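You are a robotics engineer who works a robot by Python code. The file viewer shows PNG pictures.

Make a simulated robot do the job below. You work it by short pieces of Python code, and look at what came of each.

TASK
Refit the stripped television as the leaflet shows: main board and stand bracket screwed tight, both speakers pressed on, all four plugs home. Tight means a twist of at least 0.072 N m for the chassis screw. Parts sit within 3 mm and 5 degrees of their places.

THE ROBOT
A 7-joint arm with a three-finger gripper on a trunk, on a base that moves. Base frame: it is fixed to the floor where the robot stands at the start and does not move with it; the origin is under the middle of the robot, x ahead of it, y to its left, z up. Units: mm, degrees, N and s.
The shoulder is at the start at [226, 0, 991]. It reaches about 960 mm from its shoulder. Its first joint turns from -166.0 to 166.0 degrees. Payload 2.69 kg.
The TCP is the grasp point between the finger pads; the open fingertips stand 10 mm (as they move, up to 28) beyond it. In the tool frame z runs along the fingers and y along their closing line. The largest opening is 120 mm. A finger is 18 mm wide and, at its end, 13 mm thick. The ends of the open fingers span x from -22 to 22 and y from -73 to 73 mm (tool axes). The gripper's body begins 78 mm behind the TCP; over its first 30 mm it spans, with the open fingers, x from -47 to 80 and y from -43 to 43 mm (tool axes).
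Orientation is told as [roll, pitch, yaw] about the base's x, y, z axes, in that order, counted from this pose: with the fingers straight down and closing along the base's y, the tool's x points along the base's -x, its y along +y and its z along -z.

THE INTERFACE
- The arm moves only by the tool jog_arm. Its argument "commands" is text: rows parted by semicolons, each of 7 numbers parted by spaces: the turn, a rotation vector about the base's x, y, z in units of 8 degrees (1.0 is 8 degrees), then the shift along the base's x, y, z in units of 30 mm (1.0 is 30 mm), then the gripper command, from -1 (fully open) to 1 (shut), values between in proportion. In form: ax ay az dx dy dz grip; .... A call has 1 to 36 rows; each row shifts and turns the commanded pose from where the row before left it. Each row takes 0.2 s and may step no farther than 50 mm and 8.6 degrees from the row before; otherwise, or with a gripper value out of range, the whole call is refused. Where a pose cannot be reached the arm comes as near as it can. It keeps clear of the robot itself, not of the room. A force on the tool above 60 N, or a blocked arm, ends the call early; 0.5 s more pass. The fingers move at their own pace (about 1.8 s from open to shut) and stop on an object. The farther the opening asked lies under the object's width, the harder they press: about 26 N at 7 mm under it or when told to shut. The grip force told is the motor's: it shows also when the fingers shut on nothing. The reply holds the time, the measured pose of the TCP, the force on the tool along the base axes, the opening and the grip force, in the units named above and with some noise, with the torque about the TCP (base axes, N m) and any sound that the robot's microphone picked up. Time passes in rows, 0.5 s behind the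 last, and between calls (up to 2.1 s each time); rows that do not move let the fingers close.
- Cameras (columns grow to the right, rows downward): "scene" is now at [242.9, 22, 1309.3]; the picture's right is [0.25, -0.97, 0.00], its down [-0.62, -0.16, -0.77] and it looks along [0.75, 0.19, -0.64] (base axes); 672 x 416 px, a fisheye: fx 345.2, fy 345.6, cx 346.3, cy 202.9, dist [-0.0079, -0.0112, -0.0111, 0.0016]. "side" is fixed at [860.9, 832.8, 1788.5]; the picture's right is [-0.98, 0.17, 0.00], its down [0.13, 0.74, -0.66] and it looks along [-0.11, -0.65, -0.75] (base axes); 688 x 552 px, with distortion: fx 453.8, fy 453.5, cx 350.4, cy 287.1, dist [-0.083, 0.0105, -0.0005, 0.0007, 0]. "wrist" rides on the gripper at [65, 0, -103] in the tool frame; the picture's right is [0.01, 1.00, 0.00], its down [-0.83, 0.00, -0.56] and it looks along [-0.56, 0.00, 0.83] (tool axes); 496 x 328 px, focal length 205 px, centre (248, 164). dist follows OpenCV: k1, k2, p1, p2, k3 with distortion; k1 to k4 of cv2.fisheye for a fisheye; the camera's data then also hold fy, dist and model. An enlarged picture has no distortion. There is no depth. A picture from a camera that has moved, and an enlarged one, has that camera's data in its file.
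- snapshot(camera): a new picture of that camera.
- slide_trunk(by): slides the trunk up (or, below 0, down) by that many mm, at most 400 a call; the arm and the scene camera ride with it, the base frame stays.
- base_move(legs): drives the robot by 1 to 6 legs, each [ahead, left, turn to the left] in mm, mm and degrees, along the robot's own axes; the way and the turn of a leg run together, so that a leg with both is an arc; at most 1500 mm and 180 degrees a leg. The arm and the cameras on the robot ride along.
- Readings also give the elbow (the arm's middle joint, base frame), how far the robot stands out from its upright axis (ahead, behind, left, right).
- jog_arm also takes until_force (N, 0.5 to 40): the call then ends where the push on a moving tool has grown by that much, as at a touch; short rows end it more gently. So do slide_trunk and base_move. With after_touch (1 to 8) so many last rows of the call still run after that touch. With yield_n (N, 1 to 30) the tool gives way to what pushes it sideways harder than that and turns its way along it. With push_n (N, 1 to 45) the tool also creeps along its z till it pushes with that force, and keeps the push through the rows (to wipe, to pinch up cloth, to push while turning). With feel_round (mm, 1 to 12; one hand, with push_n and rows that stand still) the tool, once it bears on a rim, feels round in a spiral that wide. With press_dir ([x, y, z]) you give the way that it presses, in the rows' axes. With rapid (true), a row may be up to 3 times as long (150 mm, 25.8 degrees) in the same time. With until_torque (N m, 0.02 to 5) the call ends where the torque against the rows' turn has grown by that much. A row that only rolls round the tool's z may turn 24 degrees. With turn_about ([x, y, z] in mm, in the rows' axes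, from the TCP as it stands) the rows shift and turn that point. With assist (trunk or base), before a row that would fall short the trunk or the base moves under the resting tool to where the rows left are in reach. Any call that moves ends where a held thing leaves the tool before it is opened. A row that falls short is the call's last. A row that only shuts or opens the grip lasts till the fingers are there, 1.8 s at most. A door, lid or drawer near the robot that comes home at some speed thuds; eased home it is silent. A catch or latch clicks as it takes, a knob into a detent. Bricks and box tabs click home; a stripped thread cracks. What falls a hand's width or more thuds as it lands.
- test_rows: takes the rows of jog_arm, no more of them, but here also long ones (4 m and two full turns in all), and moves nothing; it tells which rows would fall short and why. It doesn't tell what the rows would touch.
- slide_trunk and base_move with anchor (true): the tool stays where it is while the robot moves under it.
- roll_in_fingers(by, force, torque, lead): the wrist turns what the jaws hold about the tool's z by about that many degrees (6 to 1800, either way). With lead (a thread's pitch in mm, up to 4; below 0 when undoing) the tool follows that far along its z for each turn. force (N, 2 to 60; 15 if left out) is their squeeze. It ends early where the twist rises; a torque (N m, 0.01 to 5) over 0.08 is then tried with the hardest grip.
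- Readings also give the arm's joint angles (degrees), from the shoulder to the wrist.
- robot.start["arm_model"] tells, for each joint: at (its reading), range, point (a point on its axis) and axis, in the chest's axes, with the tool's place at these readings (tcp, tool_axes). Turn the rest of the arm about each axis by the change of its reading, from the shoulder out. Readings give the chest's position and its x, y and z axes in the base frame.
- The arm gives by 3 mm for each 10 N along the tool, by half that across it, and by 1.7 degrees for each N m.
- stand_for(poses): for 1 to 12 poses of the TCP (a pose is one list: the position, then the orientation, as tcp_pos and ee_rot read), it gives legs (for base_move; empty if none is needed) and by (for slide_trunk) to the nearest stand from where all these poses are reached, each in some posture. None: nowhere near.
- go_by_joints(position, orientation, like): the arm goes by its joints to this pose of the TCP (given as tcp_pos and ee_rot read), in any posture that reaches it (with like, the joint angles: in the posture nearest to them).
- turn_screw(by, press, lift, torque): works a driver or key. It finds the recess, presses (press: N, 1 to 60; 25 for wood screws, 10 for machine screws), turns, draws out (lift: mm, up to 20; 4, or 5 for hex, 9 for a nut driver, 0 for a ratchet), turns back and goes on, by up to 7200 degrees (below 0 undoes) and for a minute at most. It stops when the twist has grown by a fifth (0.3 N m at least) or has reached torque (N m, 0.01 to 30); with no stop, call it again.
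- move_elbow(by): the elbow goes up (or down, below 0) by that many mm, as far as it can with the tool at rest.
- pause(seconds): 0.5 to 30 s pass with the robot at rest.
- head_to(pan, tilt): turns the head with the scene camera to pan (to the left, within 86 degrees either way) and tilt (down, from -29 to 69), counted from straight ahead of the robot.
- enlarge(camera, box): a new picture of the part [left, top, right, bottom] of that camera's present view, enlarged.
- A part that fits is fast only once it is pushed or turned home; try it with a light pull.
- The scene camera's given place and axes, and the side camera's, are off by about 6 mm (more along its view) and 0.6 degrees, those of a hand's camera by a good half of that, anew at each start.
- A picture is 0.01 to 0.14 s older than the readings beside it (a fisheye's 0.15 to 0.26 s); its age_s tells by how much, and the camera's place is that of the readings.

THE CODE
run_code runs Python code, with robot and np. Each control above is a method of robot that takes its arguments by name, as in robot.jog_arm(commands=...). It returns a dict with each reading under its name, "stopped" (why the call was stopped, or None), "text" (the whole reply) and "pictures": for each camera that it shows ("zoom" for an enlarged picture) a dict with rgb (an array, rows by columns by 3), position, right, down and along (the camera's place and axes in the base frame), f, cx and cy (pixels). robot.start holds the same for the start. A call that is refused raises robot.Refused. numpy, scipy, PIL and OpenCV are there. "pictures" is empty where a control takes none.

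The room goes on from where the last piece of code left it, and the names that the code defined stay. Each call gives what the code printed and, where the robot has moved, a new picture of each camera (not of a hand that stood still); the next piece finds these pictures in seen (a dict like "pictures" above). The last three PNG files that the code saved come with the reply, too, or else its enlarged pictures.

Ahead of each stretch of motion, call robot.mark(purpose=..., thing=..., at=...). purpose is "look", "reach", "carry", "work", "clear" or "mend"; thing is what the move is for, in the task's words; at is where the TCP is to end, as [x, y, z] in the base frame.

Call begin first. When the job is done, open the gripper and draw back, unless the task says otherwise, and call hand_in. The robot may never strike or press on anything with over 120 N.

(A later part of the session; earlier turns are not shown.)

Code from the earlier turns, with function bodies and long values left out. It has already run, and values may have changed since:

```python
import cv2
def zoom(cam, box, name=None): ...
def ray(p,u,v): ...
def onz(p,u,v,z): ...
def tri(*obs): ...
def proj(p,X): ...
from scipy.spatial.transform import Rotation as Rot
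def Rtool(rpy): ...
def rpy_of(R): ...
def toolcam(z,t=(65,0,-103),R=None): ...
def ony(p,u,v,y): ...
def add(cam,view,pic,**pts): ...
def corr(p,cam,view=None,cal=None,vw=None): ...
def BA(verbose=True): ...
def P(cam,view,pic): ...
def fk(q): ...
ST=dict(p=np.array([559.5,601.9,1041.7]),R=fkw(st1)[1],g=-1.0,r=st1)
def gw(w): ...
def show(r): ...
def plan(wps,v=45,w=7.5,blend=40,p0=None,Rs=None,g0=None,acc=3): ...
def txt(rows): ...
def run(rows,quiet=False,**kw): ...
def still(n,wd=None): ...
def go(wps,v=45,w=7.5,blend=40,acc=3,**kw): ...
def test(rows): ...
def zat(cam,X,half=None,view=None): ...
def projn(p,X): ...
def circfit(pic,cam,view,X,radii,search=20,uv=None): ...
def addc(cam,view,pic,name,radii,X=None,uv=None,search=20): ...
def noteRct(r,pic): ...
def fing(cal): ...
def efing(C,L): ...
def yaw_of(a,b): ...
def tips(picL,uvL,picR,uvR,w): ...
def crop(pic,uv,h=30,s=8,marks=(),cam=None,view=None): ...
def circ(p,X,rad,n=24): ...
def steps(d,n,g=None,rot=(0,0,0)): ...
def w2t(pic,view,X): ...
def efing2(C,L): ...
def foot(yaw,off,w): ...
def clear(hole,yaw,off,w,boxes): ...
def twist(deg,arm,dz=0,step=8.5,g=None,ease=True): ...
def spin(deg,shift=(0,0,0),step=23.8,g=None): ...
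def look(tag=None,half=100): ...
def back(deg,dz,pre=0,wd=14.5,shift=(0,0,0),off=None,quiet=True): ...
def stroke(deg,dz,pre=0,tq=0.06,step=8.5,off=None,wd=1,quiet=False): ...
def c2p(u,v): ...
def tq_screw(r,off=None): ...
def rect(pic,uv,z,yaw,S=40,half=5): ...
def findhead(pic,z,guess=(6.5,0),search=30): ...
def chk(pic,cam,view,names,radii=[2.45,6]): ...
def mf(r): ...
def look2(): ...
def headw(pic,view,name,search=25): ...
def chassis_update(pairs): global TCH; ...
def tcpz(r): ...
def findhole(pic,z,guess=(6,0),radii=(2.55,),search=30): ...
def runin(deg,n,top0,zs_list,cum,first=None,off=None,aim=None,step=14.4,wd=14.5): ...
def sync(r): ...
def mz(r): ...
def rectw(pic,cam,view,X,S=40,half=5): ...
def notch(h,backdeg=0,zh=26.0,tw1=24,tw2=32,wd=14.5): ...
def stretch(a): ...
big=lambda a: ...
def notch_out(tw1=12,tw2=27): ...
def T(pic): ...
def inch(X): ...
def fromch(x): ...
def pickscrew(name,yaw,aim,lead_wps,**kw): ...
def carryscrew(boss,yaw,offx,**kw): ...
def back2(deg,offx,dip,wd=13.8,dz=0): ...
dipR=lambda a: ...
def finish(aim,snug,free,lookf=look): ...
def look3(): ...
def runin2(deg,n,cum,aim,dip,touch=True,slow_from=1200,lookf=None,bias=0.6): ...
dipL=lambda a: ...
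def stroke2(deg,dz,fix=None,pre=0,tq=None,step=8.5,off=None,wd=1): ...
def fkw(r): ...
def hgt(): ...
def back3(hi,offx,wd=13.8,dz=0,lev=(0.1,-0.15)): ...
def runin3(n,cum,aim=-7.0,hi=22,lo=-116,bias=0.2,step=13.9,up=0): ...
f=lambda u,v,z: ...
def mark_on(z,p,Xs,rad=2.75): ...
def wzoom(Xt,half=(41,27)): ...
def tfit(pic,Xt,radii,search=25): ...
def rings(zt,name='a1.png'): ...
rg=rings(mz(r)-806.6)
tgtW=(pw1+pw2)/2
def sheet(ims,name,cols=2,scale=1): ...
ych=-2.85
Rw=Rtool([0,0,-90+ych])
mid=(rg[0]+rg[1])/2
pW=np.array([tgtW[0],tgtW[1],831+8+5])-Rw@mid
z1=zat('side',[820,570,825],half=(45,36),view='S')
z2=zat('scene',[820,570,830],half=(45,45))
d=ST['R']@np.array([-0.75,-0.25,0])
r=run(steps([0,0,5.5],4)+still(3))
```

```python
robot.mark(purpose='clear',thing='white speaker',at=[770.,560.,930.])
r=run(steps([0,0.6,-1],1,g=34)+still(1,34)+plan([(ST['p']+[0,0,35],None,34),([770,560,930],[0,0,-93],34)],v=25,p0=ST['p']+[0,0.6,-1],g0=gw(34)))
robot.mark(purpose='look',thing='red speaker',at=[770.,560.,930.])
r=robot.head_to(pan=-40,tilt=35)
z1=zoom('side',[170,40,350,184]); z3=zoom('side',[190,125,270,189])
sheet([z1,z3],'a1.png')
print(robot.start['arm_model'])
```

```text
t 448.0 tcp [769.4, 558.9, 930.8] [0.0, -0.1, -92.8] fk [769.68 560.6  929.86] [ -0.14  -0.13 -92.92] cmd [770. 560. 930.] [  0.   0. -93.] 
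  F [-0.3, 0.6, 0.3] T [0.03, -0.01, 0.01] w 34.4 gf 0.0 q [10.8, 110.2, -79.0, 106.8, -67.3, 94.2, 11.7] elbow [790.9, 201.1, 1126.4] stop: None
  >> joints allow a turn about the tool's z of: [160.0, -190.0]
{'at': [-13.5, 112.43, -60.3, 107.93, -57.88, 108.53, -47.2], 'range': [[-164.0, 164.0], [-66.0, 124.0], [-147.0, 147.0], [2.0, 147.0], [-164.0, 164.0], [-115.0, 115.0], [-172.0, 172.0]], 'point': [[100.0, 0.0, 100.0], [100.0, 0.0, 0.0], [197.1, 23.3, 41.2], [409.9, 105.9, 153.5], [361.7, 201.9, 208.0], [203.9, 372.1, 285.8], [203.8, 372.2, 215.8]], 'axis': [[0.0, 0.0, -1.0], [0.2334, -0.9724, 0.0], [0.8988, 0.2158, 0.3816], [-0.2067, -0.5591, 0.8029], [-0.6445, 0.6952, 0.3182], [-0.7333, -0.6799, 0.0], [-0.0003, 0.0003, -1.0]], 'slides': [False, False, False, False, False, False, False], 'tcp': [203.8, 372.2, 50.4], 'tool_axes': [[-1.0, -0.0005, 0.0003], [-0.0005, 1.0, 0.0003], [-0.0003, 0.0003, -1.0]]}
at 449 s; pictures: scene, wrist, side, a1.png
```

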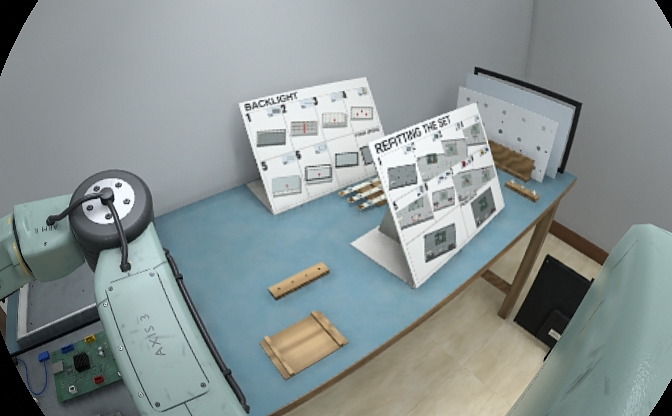

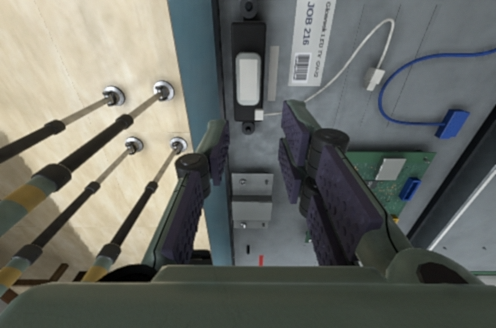

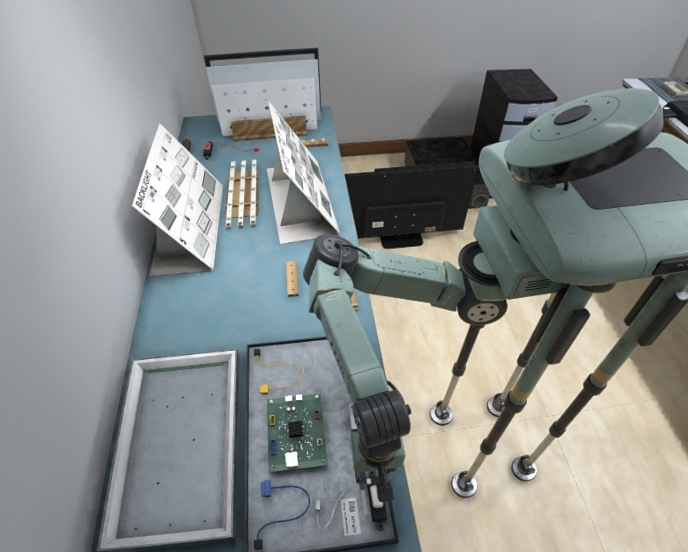

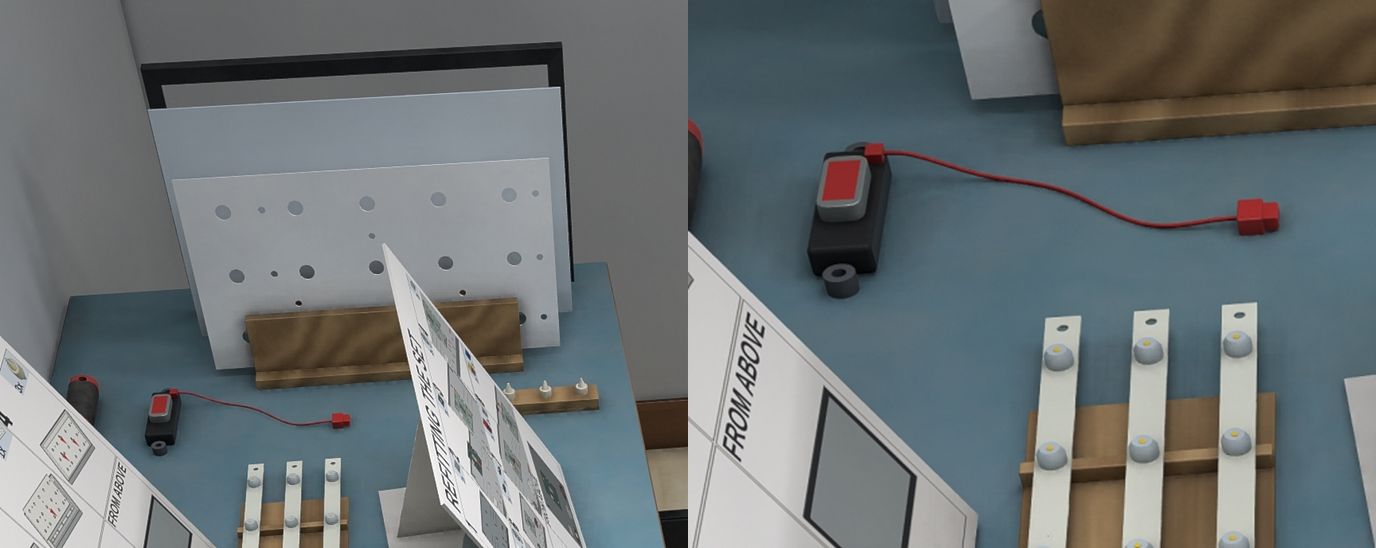

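```python
s1=zoom('scene',[225,50,445,230]); s2=zoom('scene',[400,50,620,230]); s3=zoom('scene',[400,180,640,400]); lf=zoom('scene',[360,95,520,295])
d1=z1; d2=zoom('side',[120,90,350,274]); d3=zoom('side',[320,130,500,274]); d4=zoom('side',[400,270,688,510])
sheet([s1,s2,d2,d1],'a1.png'); sheet([s3,d3,d4,lf],'a2.png')
print([i['rgb'].shape for i in(s1,s2,s3,d1,d2,d3,d4)])
```

```text
[(672, 672, 3), (672, 672, 3), (672, 672, 3), (548, 688, 3), (548, 688, 3), (548, 688, 3), (548, 688, 3)]
at 449 s; pictures: a1.png, a2.png
```

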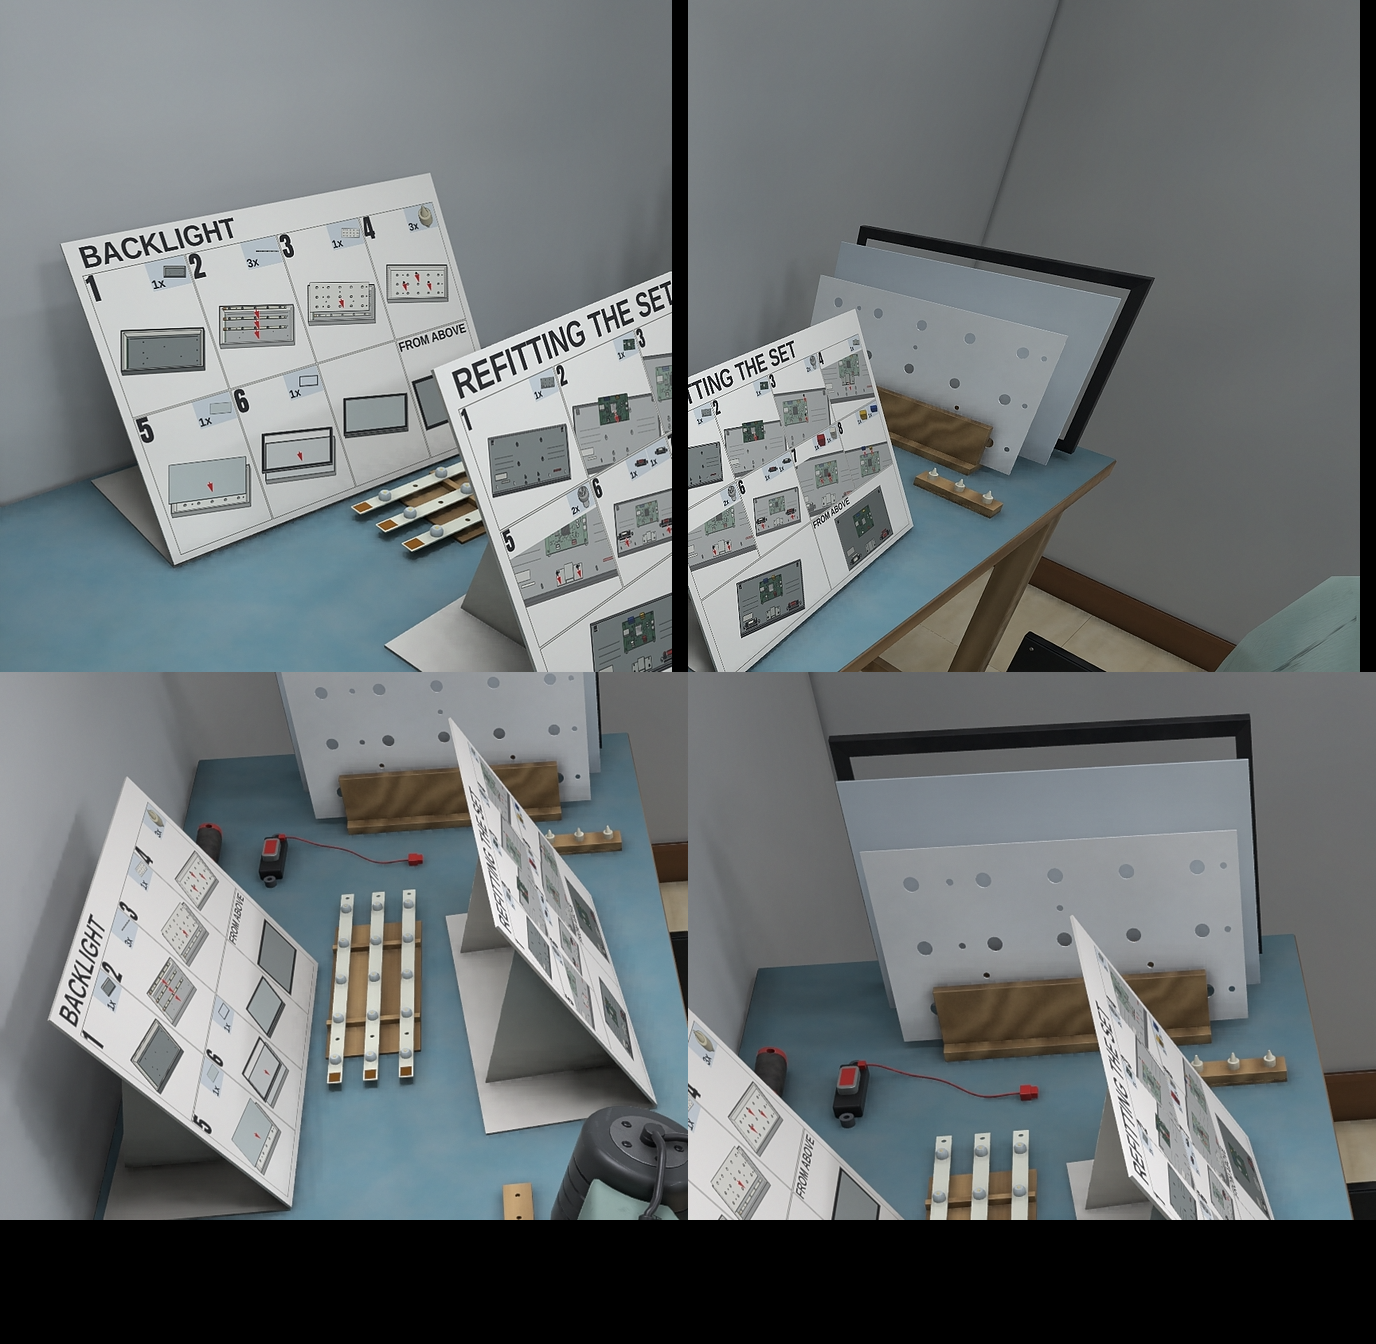

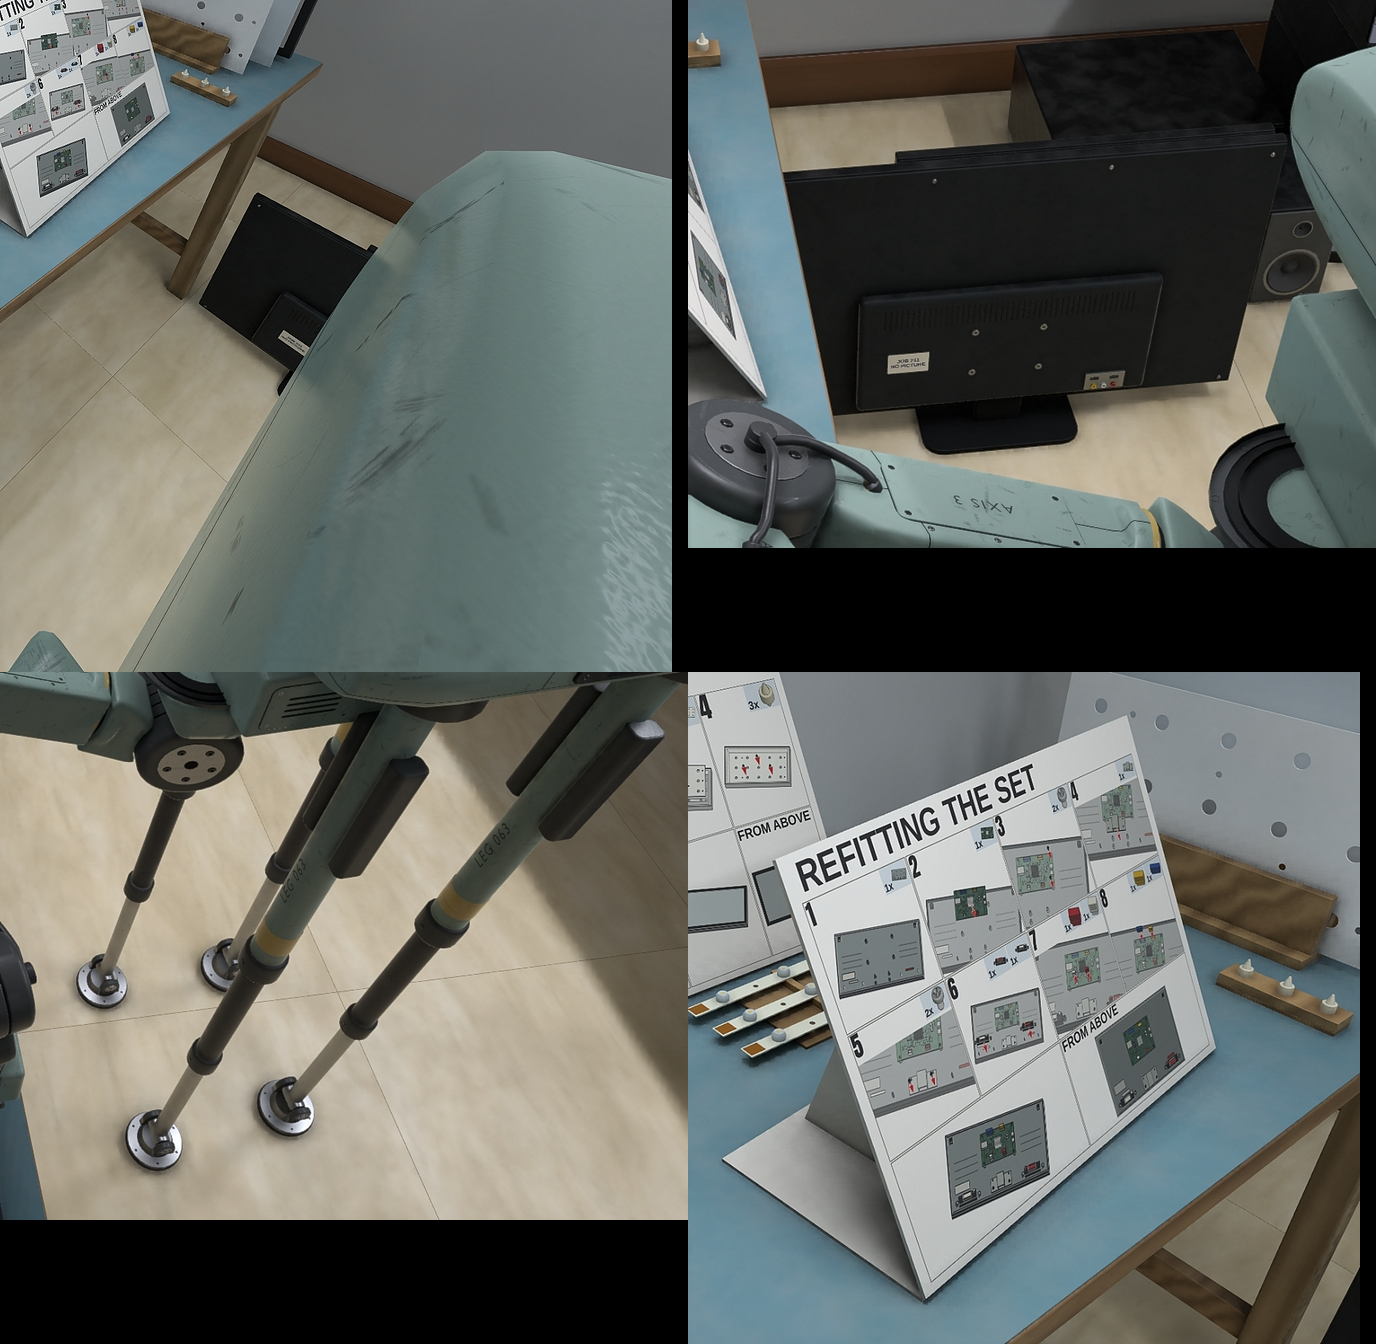

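```python
S1,S2,S3=[P('scene',None,s) for s in(s1,s2,s3)]; D1,D2,D3,D4=[P('side','S',d) for d in(d1,d2,d3,d4)]
OB={}
def t_(n,a,b):
    X,e=tri(a,b); OB[n]=X; print(n,X.round(0),e)
t_('L2topL',(S1,61,243),(D2,48,1019-672)); t_('L2topR',(S1,430,173),(D2,127,778-672)); t_('L2footL',(S1,175,564),(D2,291,1208-672))
t_('L1topL',(S1,433,369),(D2,495,925-672)); t_('L1topR',(S2,856-688,310),(D2,450,718-672)); t_('L1baseBL',(S1,385,647),(D2,486,1133-672))
t_('sh1far',(S2,820-688,275),(D1,861-688,851-672)); t_('sh1near',(S2,1068-688,335),(D1,1237-688,829-672))
t_('sh2far',(S2,843-688,242),(D1,836-688,781-672)); t_('sh2near',(S2,1121-688,297),(D1,1248-688,759-672))
t_('frfar',(S2,860-688,226),(D1,829-688,737-672)); t_('frnear',(S2,1154-688,277),(D1,1250-688,714-672)); t_('tabcorner',(S2,1116-688,461),(D1,1295-688,935-672))
t_('sh1foot',(S2,1012-688,474),(D1,1247-688,1018-672))
print('table back corner',onz(D1,758-688,968-672,798.5),'rack foot',onz(D1,946-688,1061-672,798.5),onz(D1,1211-688,1043-672,798.5))
print('table edge',[onz(D3,u-688,v,798.5).round(0) for u,v in((746,0),(832,430))],onz(D4,44,1219-672,798.5))
print('TV foot',onz(D3,930-688,454,0),onz(D3,1075-688,441,0),'TV corner',onz(S3,199,303,50),onz(D3,1228-688,381,50),'leg',onz(S3,181,298,0))
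print('feet',[onz(D4,u,v-672,10).round(0) for u,v in((101,982),(226,963),(154,1139),(286,1105))])
pz=P('side','S',z3); rA=onz(pz,839-688,272,806.6); print('red ring',rA,'magnet',[onz(pz,u-688,v,821.5) for u,v in((827,161),(861,160),(854,199),(821,200))],'plug',onz(pz,1250-688,211,808))
```

```text
L2topL [1260. -159. 1061.] [1.26, 1.26]
L2topR [1235. -579. 1059.] [1.54, 1.54]
L2footL [1108. -149.  801.] [1.87, 1.87]
L1topL [ 861. -231. 1062.] [0.45, 0.45]
L1topR [ 879. -655. 1059.] [0.44, 0.44]
L1baseBL [ 899. -226.  799.] [0.28, 0.28]
sh1far [1087. -905. 1020.] [0.88, 0.88]
sh1near [ 698. -888. 1023.] [0.11, 0.11]
sh2far [1106. -991. 1058.] [0.22, 0.22]
sh2near [ 675. -960. 1064.] [0.78, 0.78]
frfar [ 1111. -1048.  1078.] [1.66, 1.66]
frnear [  663. -1032.  1081.] [0.12, 0.12]
tabcorner [  612. -1102.   790.] [0.61, 0.61]
sh1foot [ 697. -899.  802.] [1.91, 1.91]
table back corner [ 1264.59 -1116.09   798.5 ] rack foot [1042.87 -867.8   798.5 ] [ 744.96 -855.19  798.5 ]
table edge [array([ 624., -889.,  798.]), array([ 658., -191.,  798.])] [696.73 628.32 798.5 ]
TV foot [ 353.19 -940.09    0.  ] [ 129.4 -929.8    0. ] TV corner [  596.36 -1002.2     50.  ] [-117.78 -968.02   50.  ] leg [  644.69 -1023.63     0.  ]
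feet [array([338.,  76.,  10.]), array([81., 81., 10.]), array([336., 375.,  10.]), array([ 82., 361.,  10.])]
red ring [1147.16 -760.46  806.6 ] magnet [array([1151.51, -832.75,  821.5 ]), array([1135.62, -830.91,  821.5 ]), array([1137.92, -797.13,  821.5 ]), array([1153.15, -798.88,  821.5 ])] plug [ 956.27 -777.57  808.  ]
at 449 s; pictures: none, as the robot has not moved
```

```python
from scipy.optimize import least_squares
RNG=np.array(robot.start['arm_model']['range'])
def chest_of(b,z=None):
    A=Rot.from_euler('z',b[2],degrees=True).as_matrix(); return np.array([b[0],b[1],ST['r']['chest position'][2] if z is None else z])+A@np.array([126,0,0.]),A
def ik(p,R,b,q0,z=None,wq=0.02):
    c,A=chest_of(b,z); q0=np.array(q0,float)
    def f(q):
        pp,RR,_=fk(q); return np.r_[c+A@pp-p,np.degrees(Rot.from_matrix(A@RR@R.T).as_rotvec())*3,(q-q0)*wq]
    s=least_squares(f,np.clip(q0,RNG[:,0]+.1,RNG[:,1]-.1),bounds=(RNG[:,0],RNG[:,1])); pts=c+np.array(fk(s.x)[2])@A.T
    return s.x,np.linalg.norm(s.fun[:6]),pts
spR=np.array([1144.6,-814,845.]); qw=[67.7,100.8,-88.9,85.8,-79.3,91.7,-52.5]
for b in([295,-540,0],[300,-560,0],[300,-520,0]):
    for z in(845,950,1050):
        p=spR.copy(); p[2]=z
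        if z>1000: p[:2]=[1060,-780]
        q,e,pts=ik(p,Rtool([0,0,-93]),b,qw); print(b,z,q.round(0),round(e,1),pts[[1,3,5]].round(0).tolist())
print(robot.stand_for(poses=[[1144,-814,845,0,0,-93],[1130,-810,930,0,0,-93]])['text'])
```

```text
[295, -540, 0] 845 [ 48.  99. -92.  48. -82.  94. -87.] 0.0 [[521.0, -540.0, 996.0], [786.0, -781.0, 1048.0], [1145.0, -814.0, 1080.0]]
[295, -540, 0] 950 [ 42. 106. -90.  36. -80. 103. -92.] 0.0 [[521.0, -540.0, 996.0], [800.0, -746.0, 1097.0], [1144.0, -814.0, 1185.0]]
[295, -540, 0] 1050 [ 58. 115. -80.  61. -72. 110. -79.] 0.0 [[521.0, -540.0, 996.0], [724.0, -795.0, 1152.0], [1060.0, -780.0, 1285.0]]
[300, -560, 0] 845 [ 49.  99. -91.  54. -82.  94. -82.] 0.0 [[526.0, -560.0, 996.0], [784.0, -807.0, 1050.0], [1145.0, -814.0, 1080.0]]
[300, -560, 0] 950 [ 45. 107. -89.  43. -79. 103. -87.] 0.0 [[526.0, -560.0, 996.0], [795.0, -778.0, 1099.0], [1144.0, -814.0, 1185.0]]
[300, -560, 0] 1050 [ 58. 115. -79.  65. -71. 110. -75.] 0.0 [[526.0, -560.0, 996.0], [725.0, -817.0, 1153.0], [1060.0, -780.0, 1285.0]]
[300, -520, 0] 845 [ 49.  99. -92.  46. -83.  95. -89.] 0.0 [[526.0, -520.0, 996.0], [788.0, -764.0, 1048.0], [1145.0, -814.0, 1080.0]]
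[300, -520, 0] 950 [ 42. 106. -90.  33. -81. 103. -96.] 0.1 [[526.0, -520.0, 996.0], [805.0, -727.0, 1096.0], [1144.0, -814.0, 1185.0]]
[300, -520, 0] 1050 [ 59. 115. -80.  59. -73. 110. -81.] 0.0 [[526.0, -520.0, 996.0], [724.0, -780.0, 1151.0], [1060.0, -780.0, 1285.0]]
legs: [[225.0, -750.0, 0.0]]
by: 0.0
at 449 s; pictures: scene, wrist, side
```

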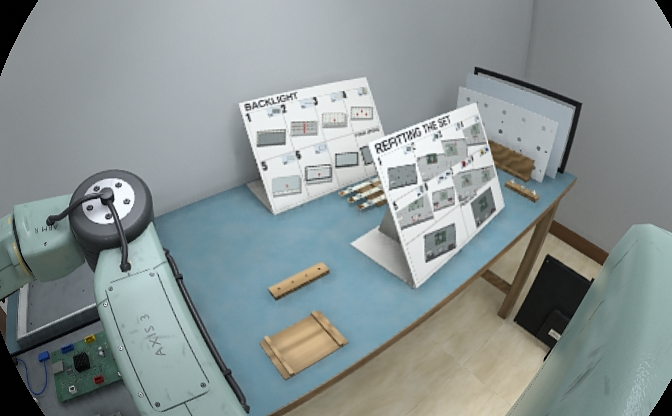

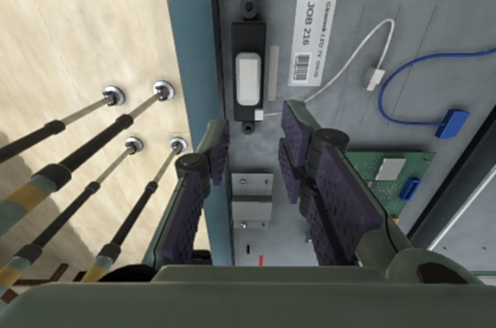

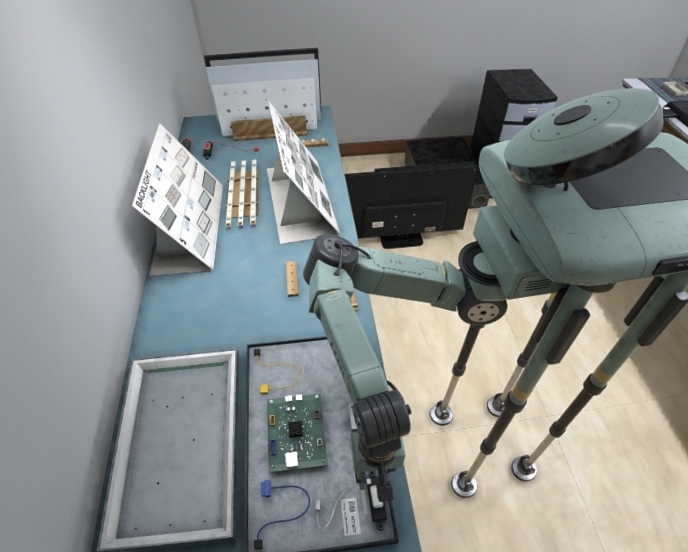

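```python
robot.mark(purpose='reach',thing='red speaker',at=[1144.6,-814.,845.5])
r=go([([880,330,1040],None,None),([990,-15,1060],None,None)],blend=150)
print(r['stands out'],r['robot x, y, heading'])
```

```text
t 453.3 tcp [987.9, -18.1, 1061.0] [0.0, 0.0, -92.9] fk [ 986.8   -17.05 1061.22] [  0.1   -0.01 -92.88] cmd [ 990.  -15. 1060.] [  0.   0. -93.] 
  F [-0.2, -0.8, 0.1] T [-0.02, 0.02, 0.0] w 34.4 gf 0.1 q [57.7, 112.8, -74.8, 59.9, -76.5, 113.7, -79.0] elbow [658.6, -32.8, 1143.0] stop: None
  >> joints allow a turn about the tool's z of: [250.0, -90.0]
[801.0, 306.0, 306.0, 330.0] [230.5, 224.3, -0.1]
at 453 s; pictures: scene, wrist, side
```

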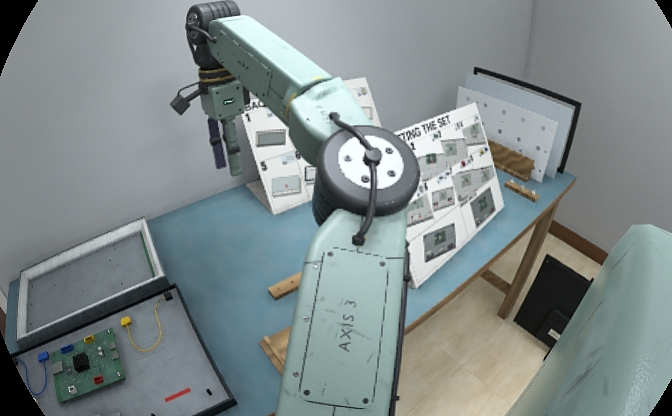

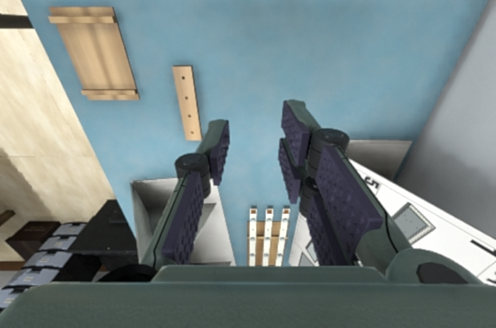

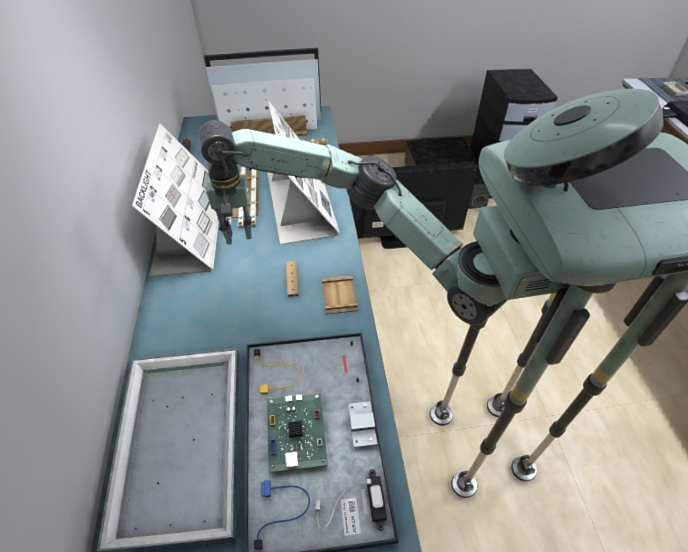

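```python
r=robot.base_move(legs=[[73,-754,0]]); sync(r); show(r); print(r['stands out'],r['robot x, y, heading'],r['chest position'])
wa=robot.snapshot(camera='wrist')['pictures']['wrist']; wz=zat('wrist',spR-[0,0,30],half=(60,40)); sz=zat('side',[1000,-800,950],half=(90,72),view='S')
sheet([wz,sz],'a1.png')
```

```text
t 459.7 tcp [1059.5, -783.8, 1059.7] [0.1, -0.1, -93.0] fk [1059.88 -782.76 1060.21] [  0.17  -0.1  -92.88] cmd [1059.78 -783.02 1060.08] [  0.13  -0.1  -92.94] 
  F [0.0, -0.3, -0.4] T [-0.04, 0.0, 0.02] w 34.4 gf 0.2 q [57.7, 112.8, -74.8, 60.1, -76.5, 113.6, -78.9] elbow [730.2, -794.6, 1142.6] stop: None
[801.0, 306.0, 306.0, 330.0] [303.2, -536.8, -0.0] [427.7, -535.6, 995.0]
at 460 s; pictures: scene, wrist, side, a1.png
```

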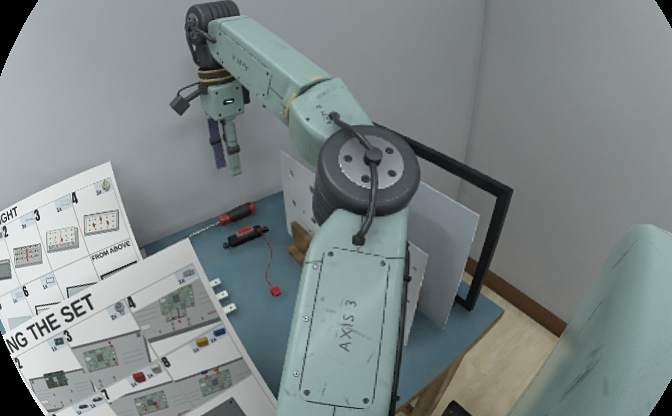

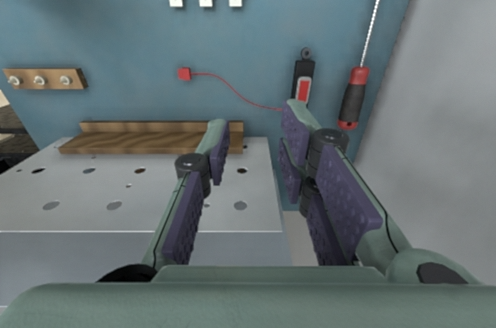

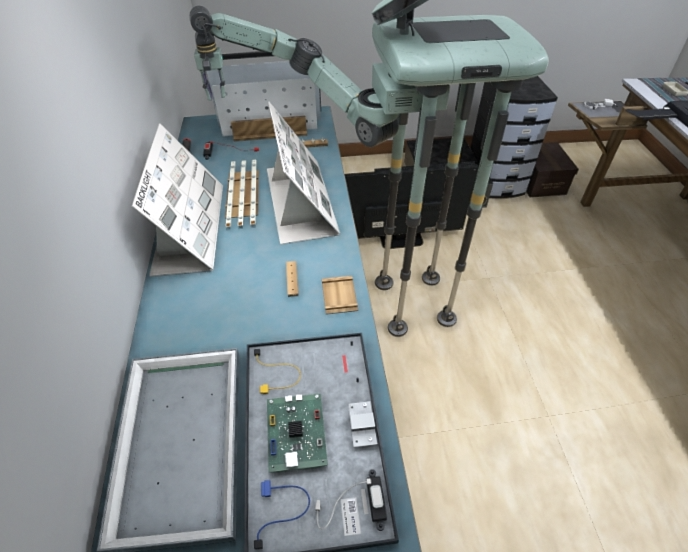

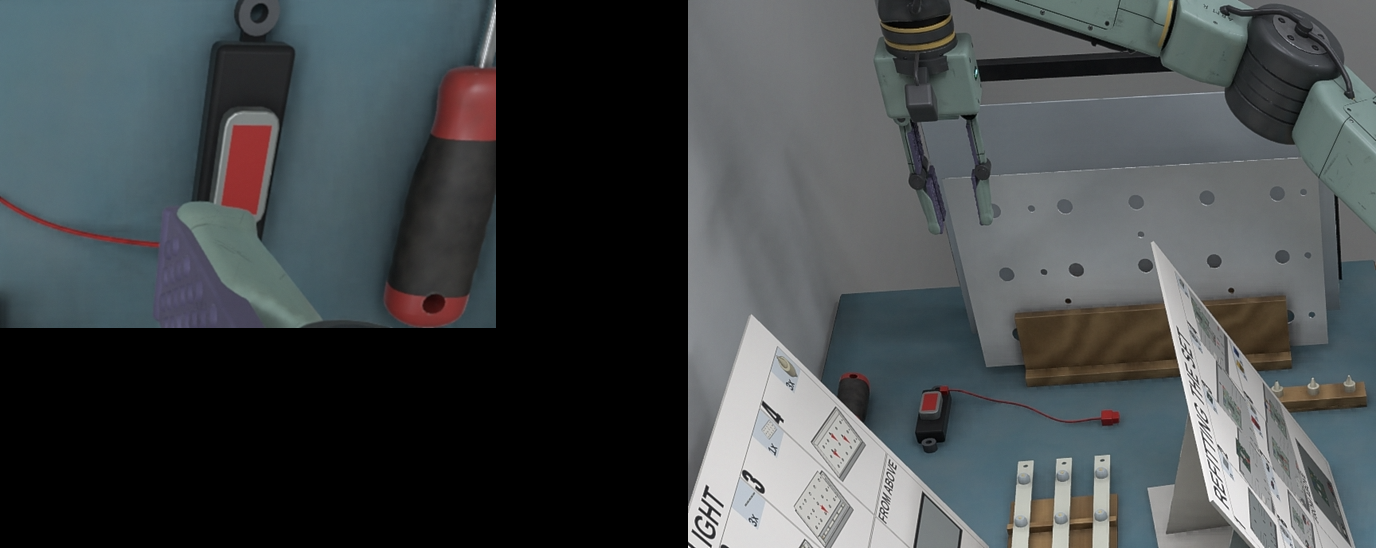

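```python
pt=T(wz); p,R=fkw(ST['r'])
def t2w(X): return p+R@X
ring=t2w(onz(pt,258.5,13,p[2]-806.6)); lab=t2w(onz(pt,252,125.5,p[2]-821.5)); lab2=t2w(onz(pt,240.5,208,p[2]-821.5)); print(ring,lab,lab2)
sc=zat('scene',spR-[0,0,35],half=(32,32)); ps=P('scene',None,sc)
ax=(ring-lab2)[:2]; ax/=np.linalg.norm(ax); yR=np.degrees(np.arctan2(ax[1],ax[0]))-180; cR=np.r_[ring[:2]-53*ax,870]; print(yR,cR)
rows=plan([(cR+[-25,8,85],None,None),(cR,[0,0,yR],None)],v=28,blend=60); test(rows)
assert abs(yR+93)<6 and np.linalg.norm(cR[:2]-spR[:2])<15
r=run(rows)
rg=rings(mz(r)-806.6)
```

```text
[1145.02 -760.4   806.8 ] [1143.06 -796.76  821.76] [1141.76 -828.04  821.81]
-92.75946393859796 [1142.47 -813.34  870.  ]
10 every row is in reach
t 462.1 tcp [1142.4, -814.8, 871.3] [0.1, -0.1, -93.0] fk [1142.33 -814.27  870.91] [  0.12  -0.12 -92.93] cmd [1142.47 -813.34  870.  ] [  0.     0.   -92.76] 
  F [0.2, -0.3, 0.3] T [-0.05, 0.01, 0.02] w 34.4 gf 0.0 q [49.3, 98.3, -85.6, 49.6, -86.6, 98.6, -86.3] elbow [785.7, -783.8, 1047.2] stop: None
  >> joints allow a turn about the tool's z of: [260.0, -80.0]
[52.89 -0.11 64.39] 4.8
[-52.91  -1.59  64.39] 4.4
len 105.81203200615398 ang 0.799852816289527 mid [-0.01 -0.85 64.39]
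at 462 s; pictures: scene, wrist, side, a1.png
```

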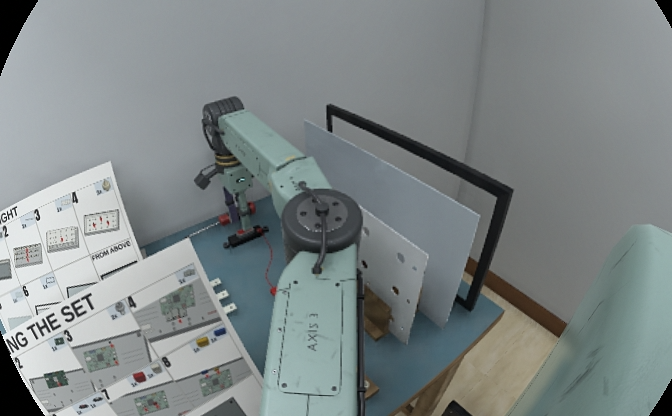

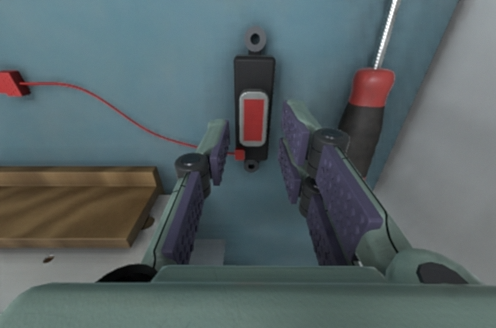

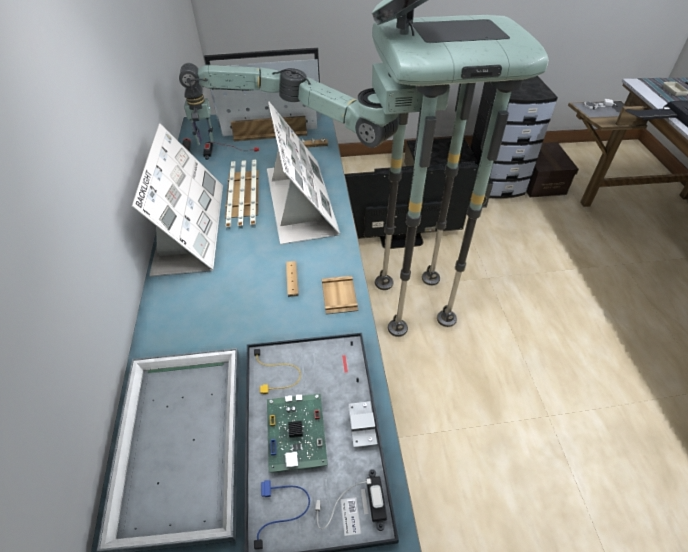

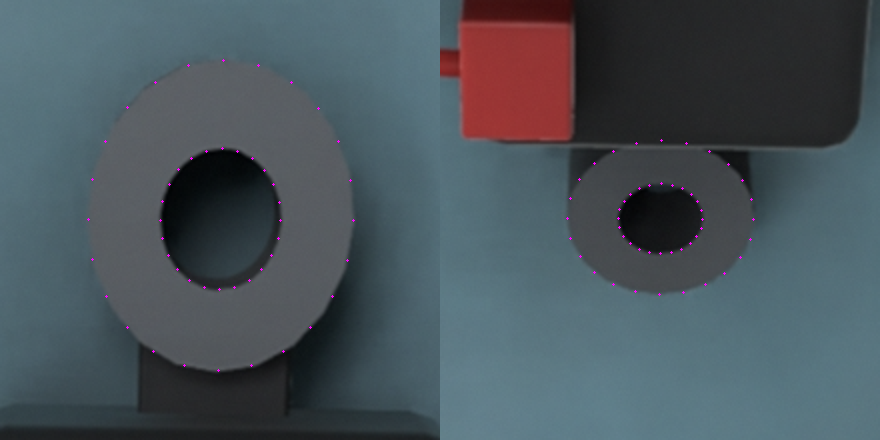

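```python
d=ST['R']@np.array([0.0,-0.7,25.8])
rows=plan([(ST['p']+d,[0,0,yR-0.8],30)],v=12)+still(1,11)
r=run(rows)
rg=rings(mz(r)-806.4)
```

```text
t 464.2 tcp [1141.3, -813.4, 844.6] [0.1, -0.2, -93.5] fk [1141.92 -814.08  845.03] [  0.23  -0.13 -93.45] cmd [1141.77 -813.31  844.2 ] [  0.     0.   -93.56] 
  F [0.5, -0.2, 0.9] T [0.01, -0.02, -0.01] w 20.9 gf 24.0 q [50.3, 96.3, -86.4, 51.8, -87.4, 96.5, -84.8] elbow [783.2, -789.0, 1035.6] stop: None
  >> joints allow a turn about the tool's z of: [260.0, -80.0]
[52.25 -0.26 38.55] 4.6
[-54.25  -0.07  38.55] 4.6
len 106.49545828087314 ang -0.10131478645392948 mid [-1.   -0.16 38.55]
at 464 s; pictures: scene, wrist, side, a1.png
```

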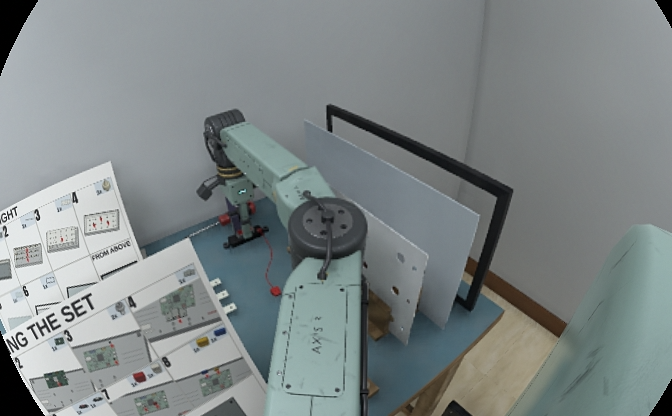

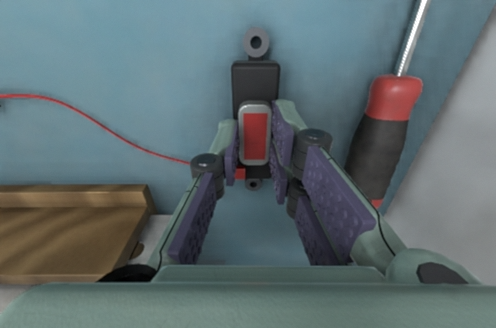

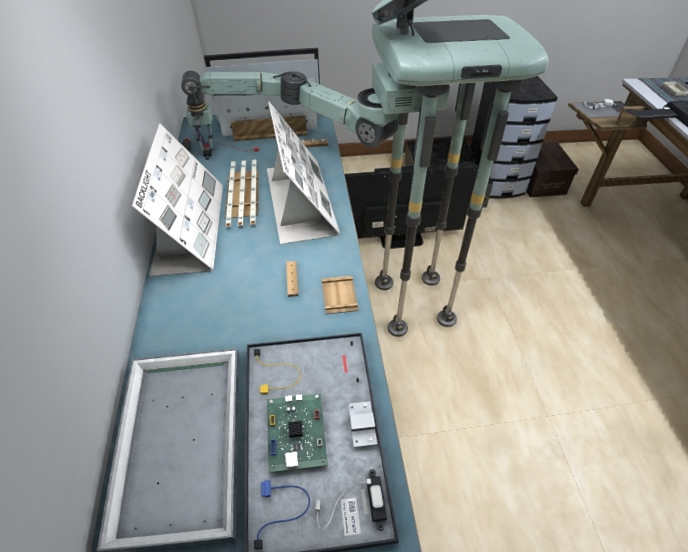

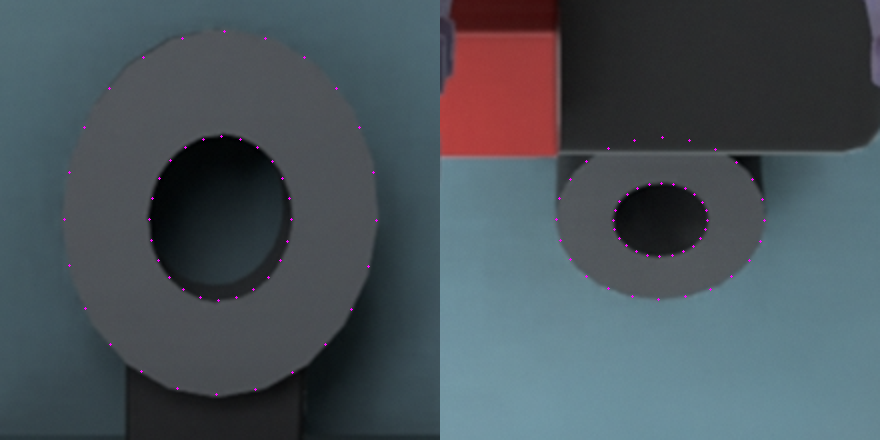

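```python
z3=zat('side',fromch([130,-160,-10]),half=(52,42),view='S'); p3=P('side','S',z3); a=z3['rgb'].copy()
for x in range(0,260,20):
    for y in range(-240,-79,20):
        q=projn(p3,fromch([x,y,-10]))[0]; cv2.circle(a,(int(q[0]),int(q[1])),3 if (x%100==0 and y%100==0) else 1,(255,0,255),-1)
zw=zat('side',[885,565,822],half=(12,10),view='S'); zt=zat('side',[1050,400,822],half=(45,36),view='S'); zt2=zat('side',[1080,170,822],half=(35,28),view='S')
sheet([a,zw,zt,zt2],'a1.png')
```

```text
at 464 s; pictures: a1.png
```

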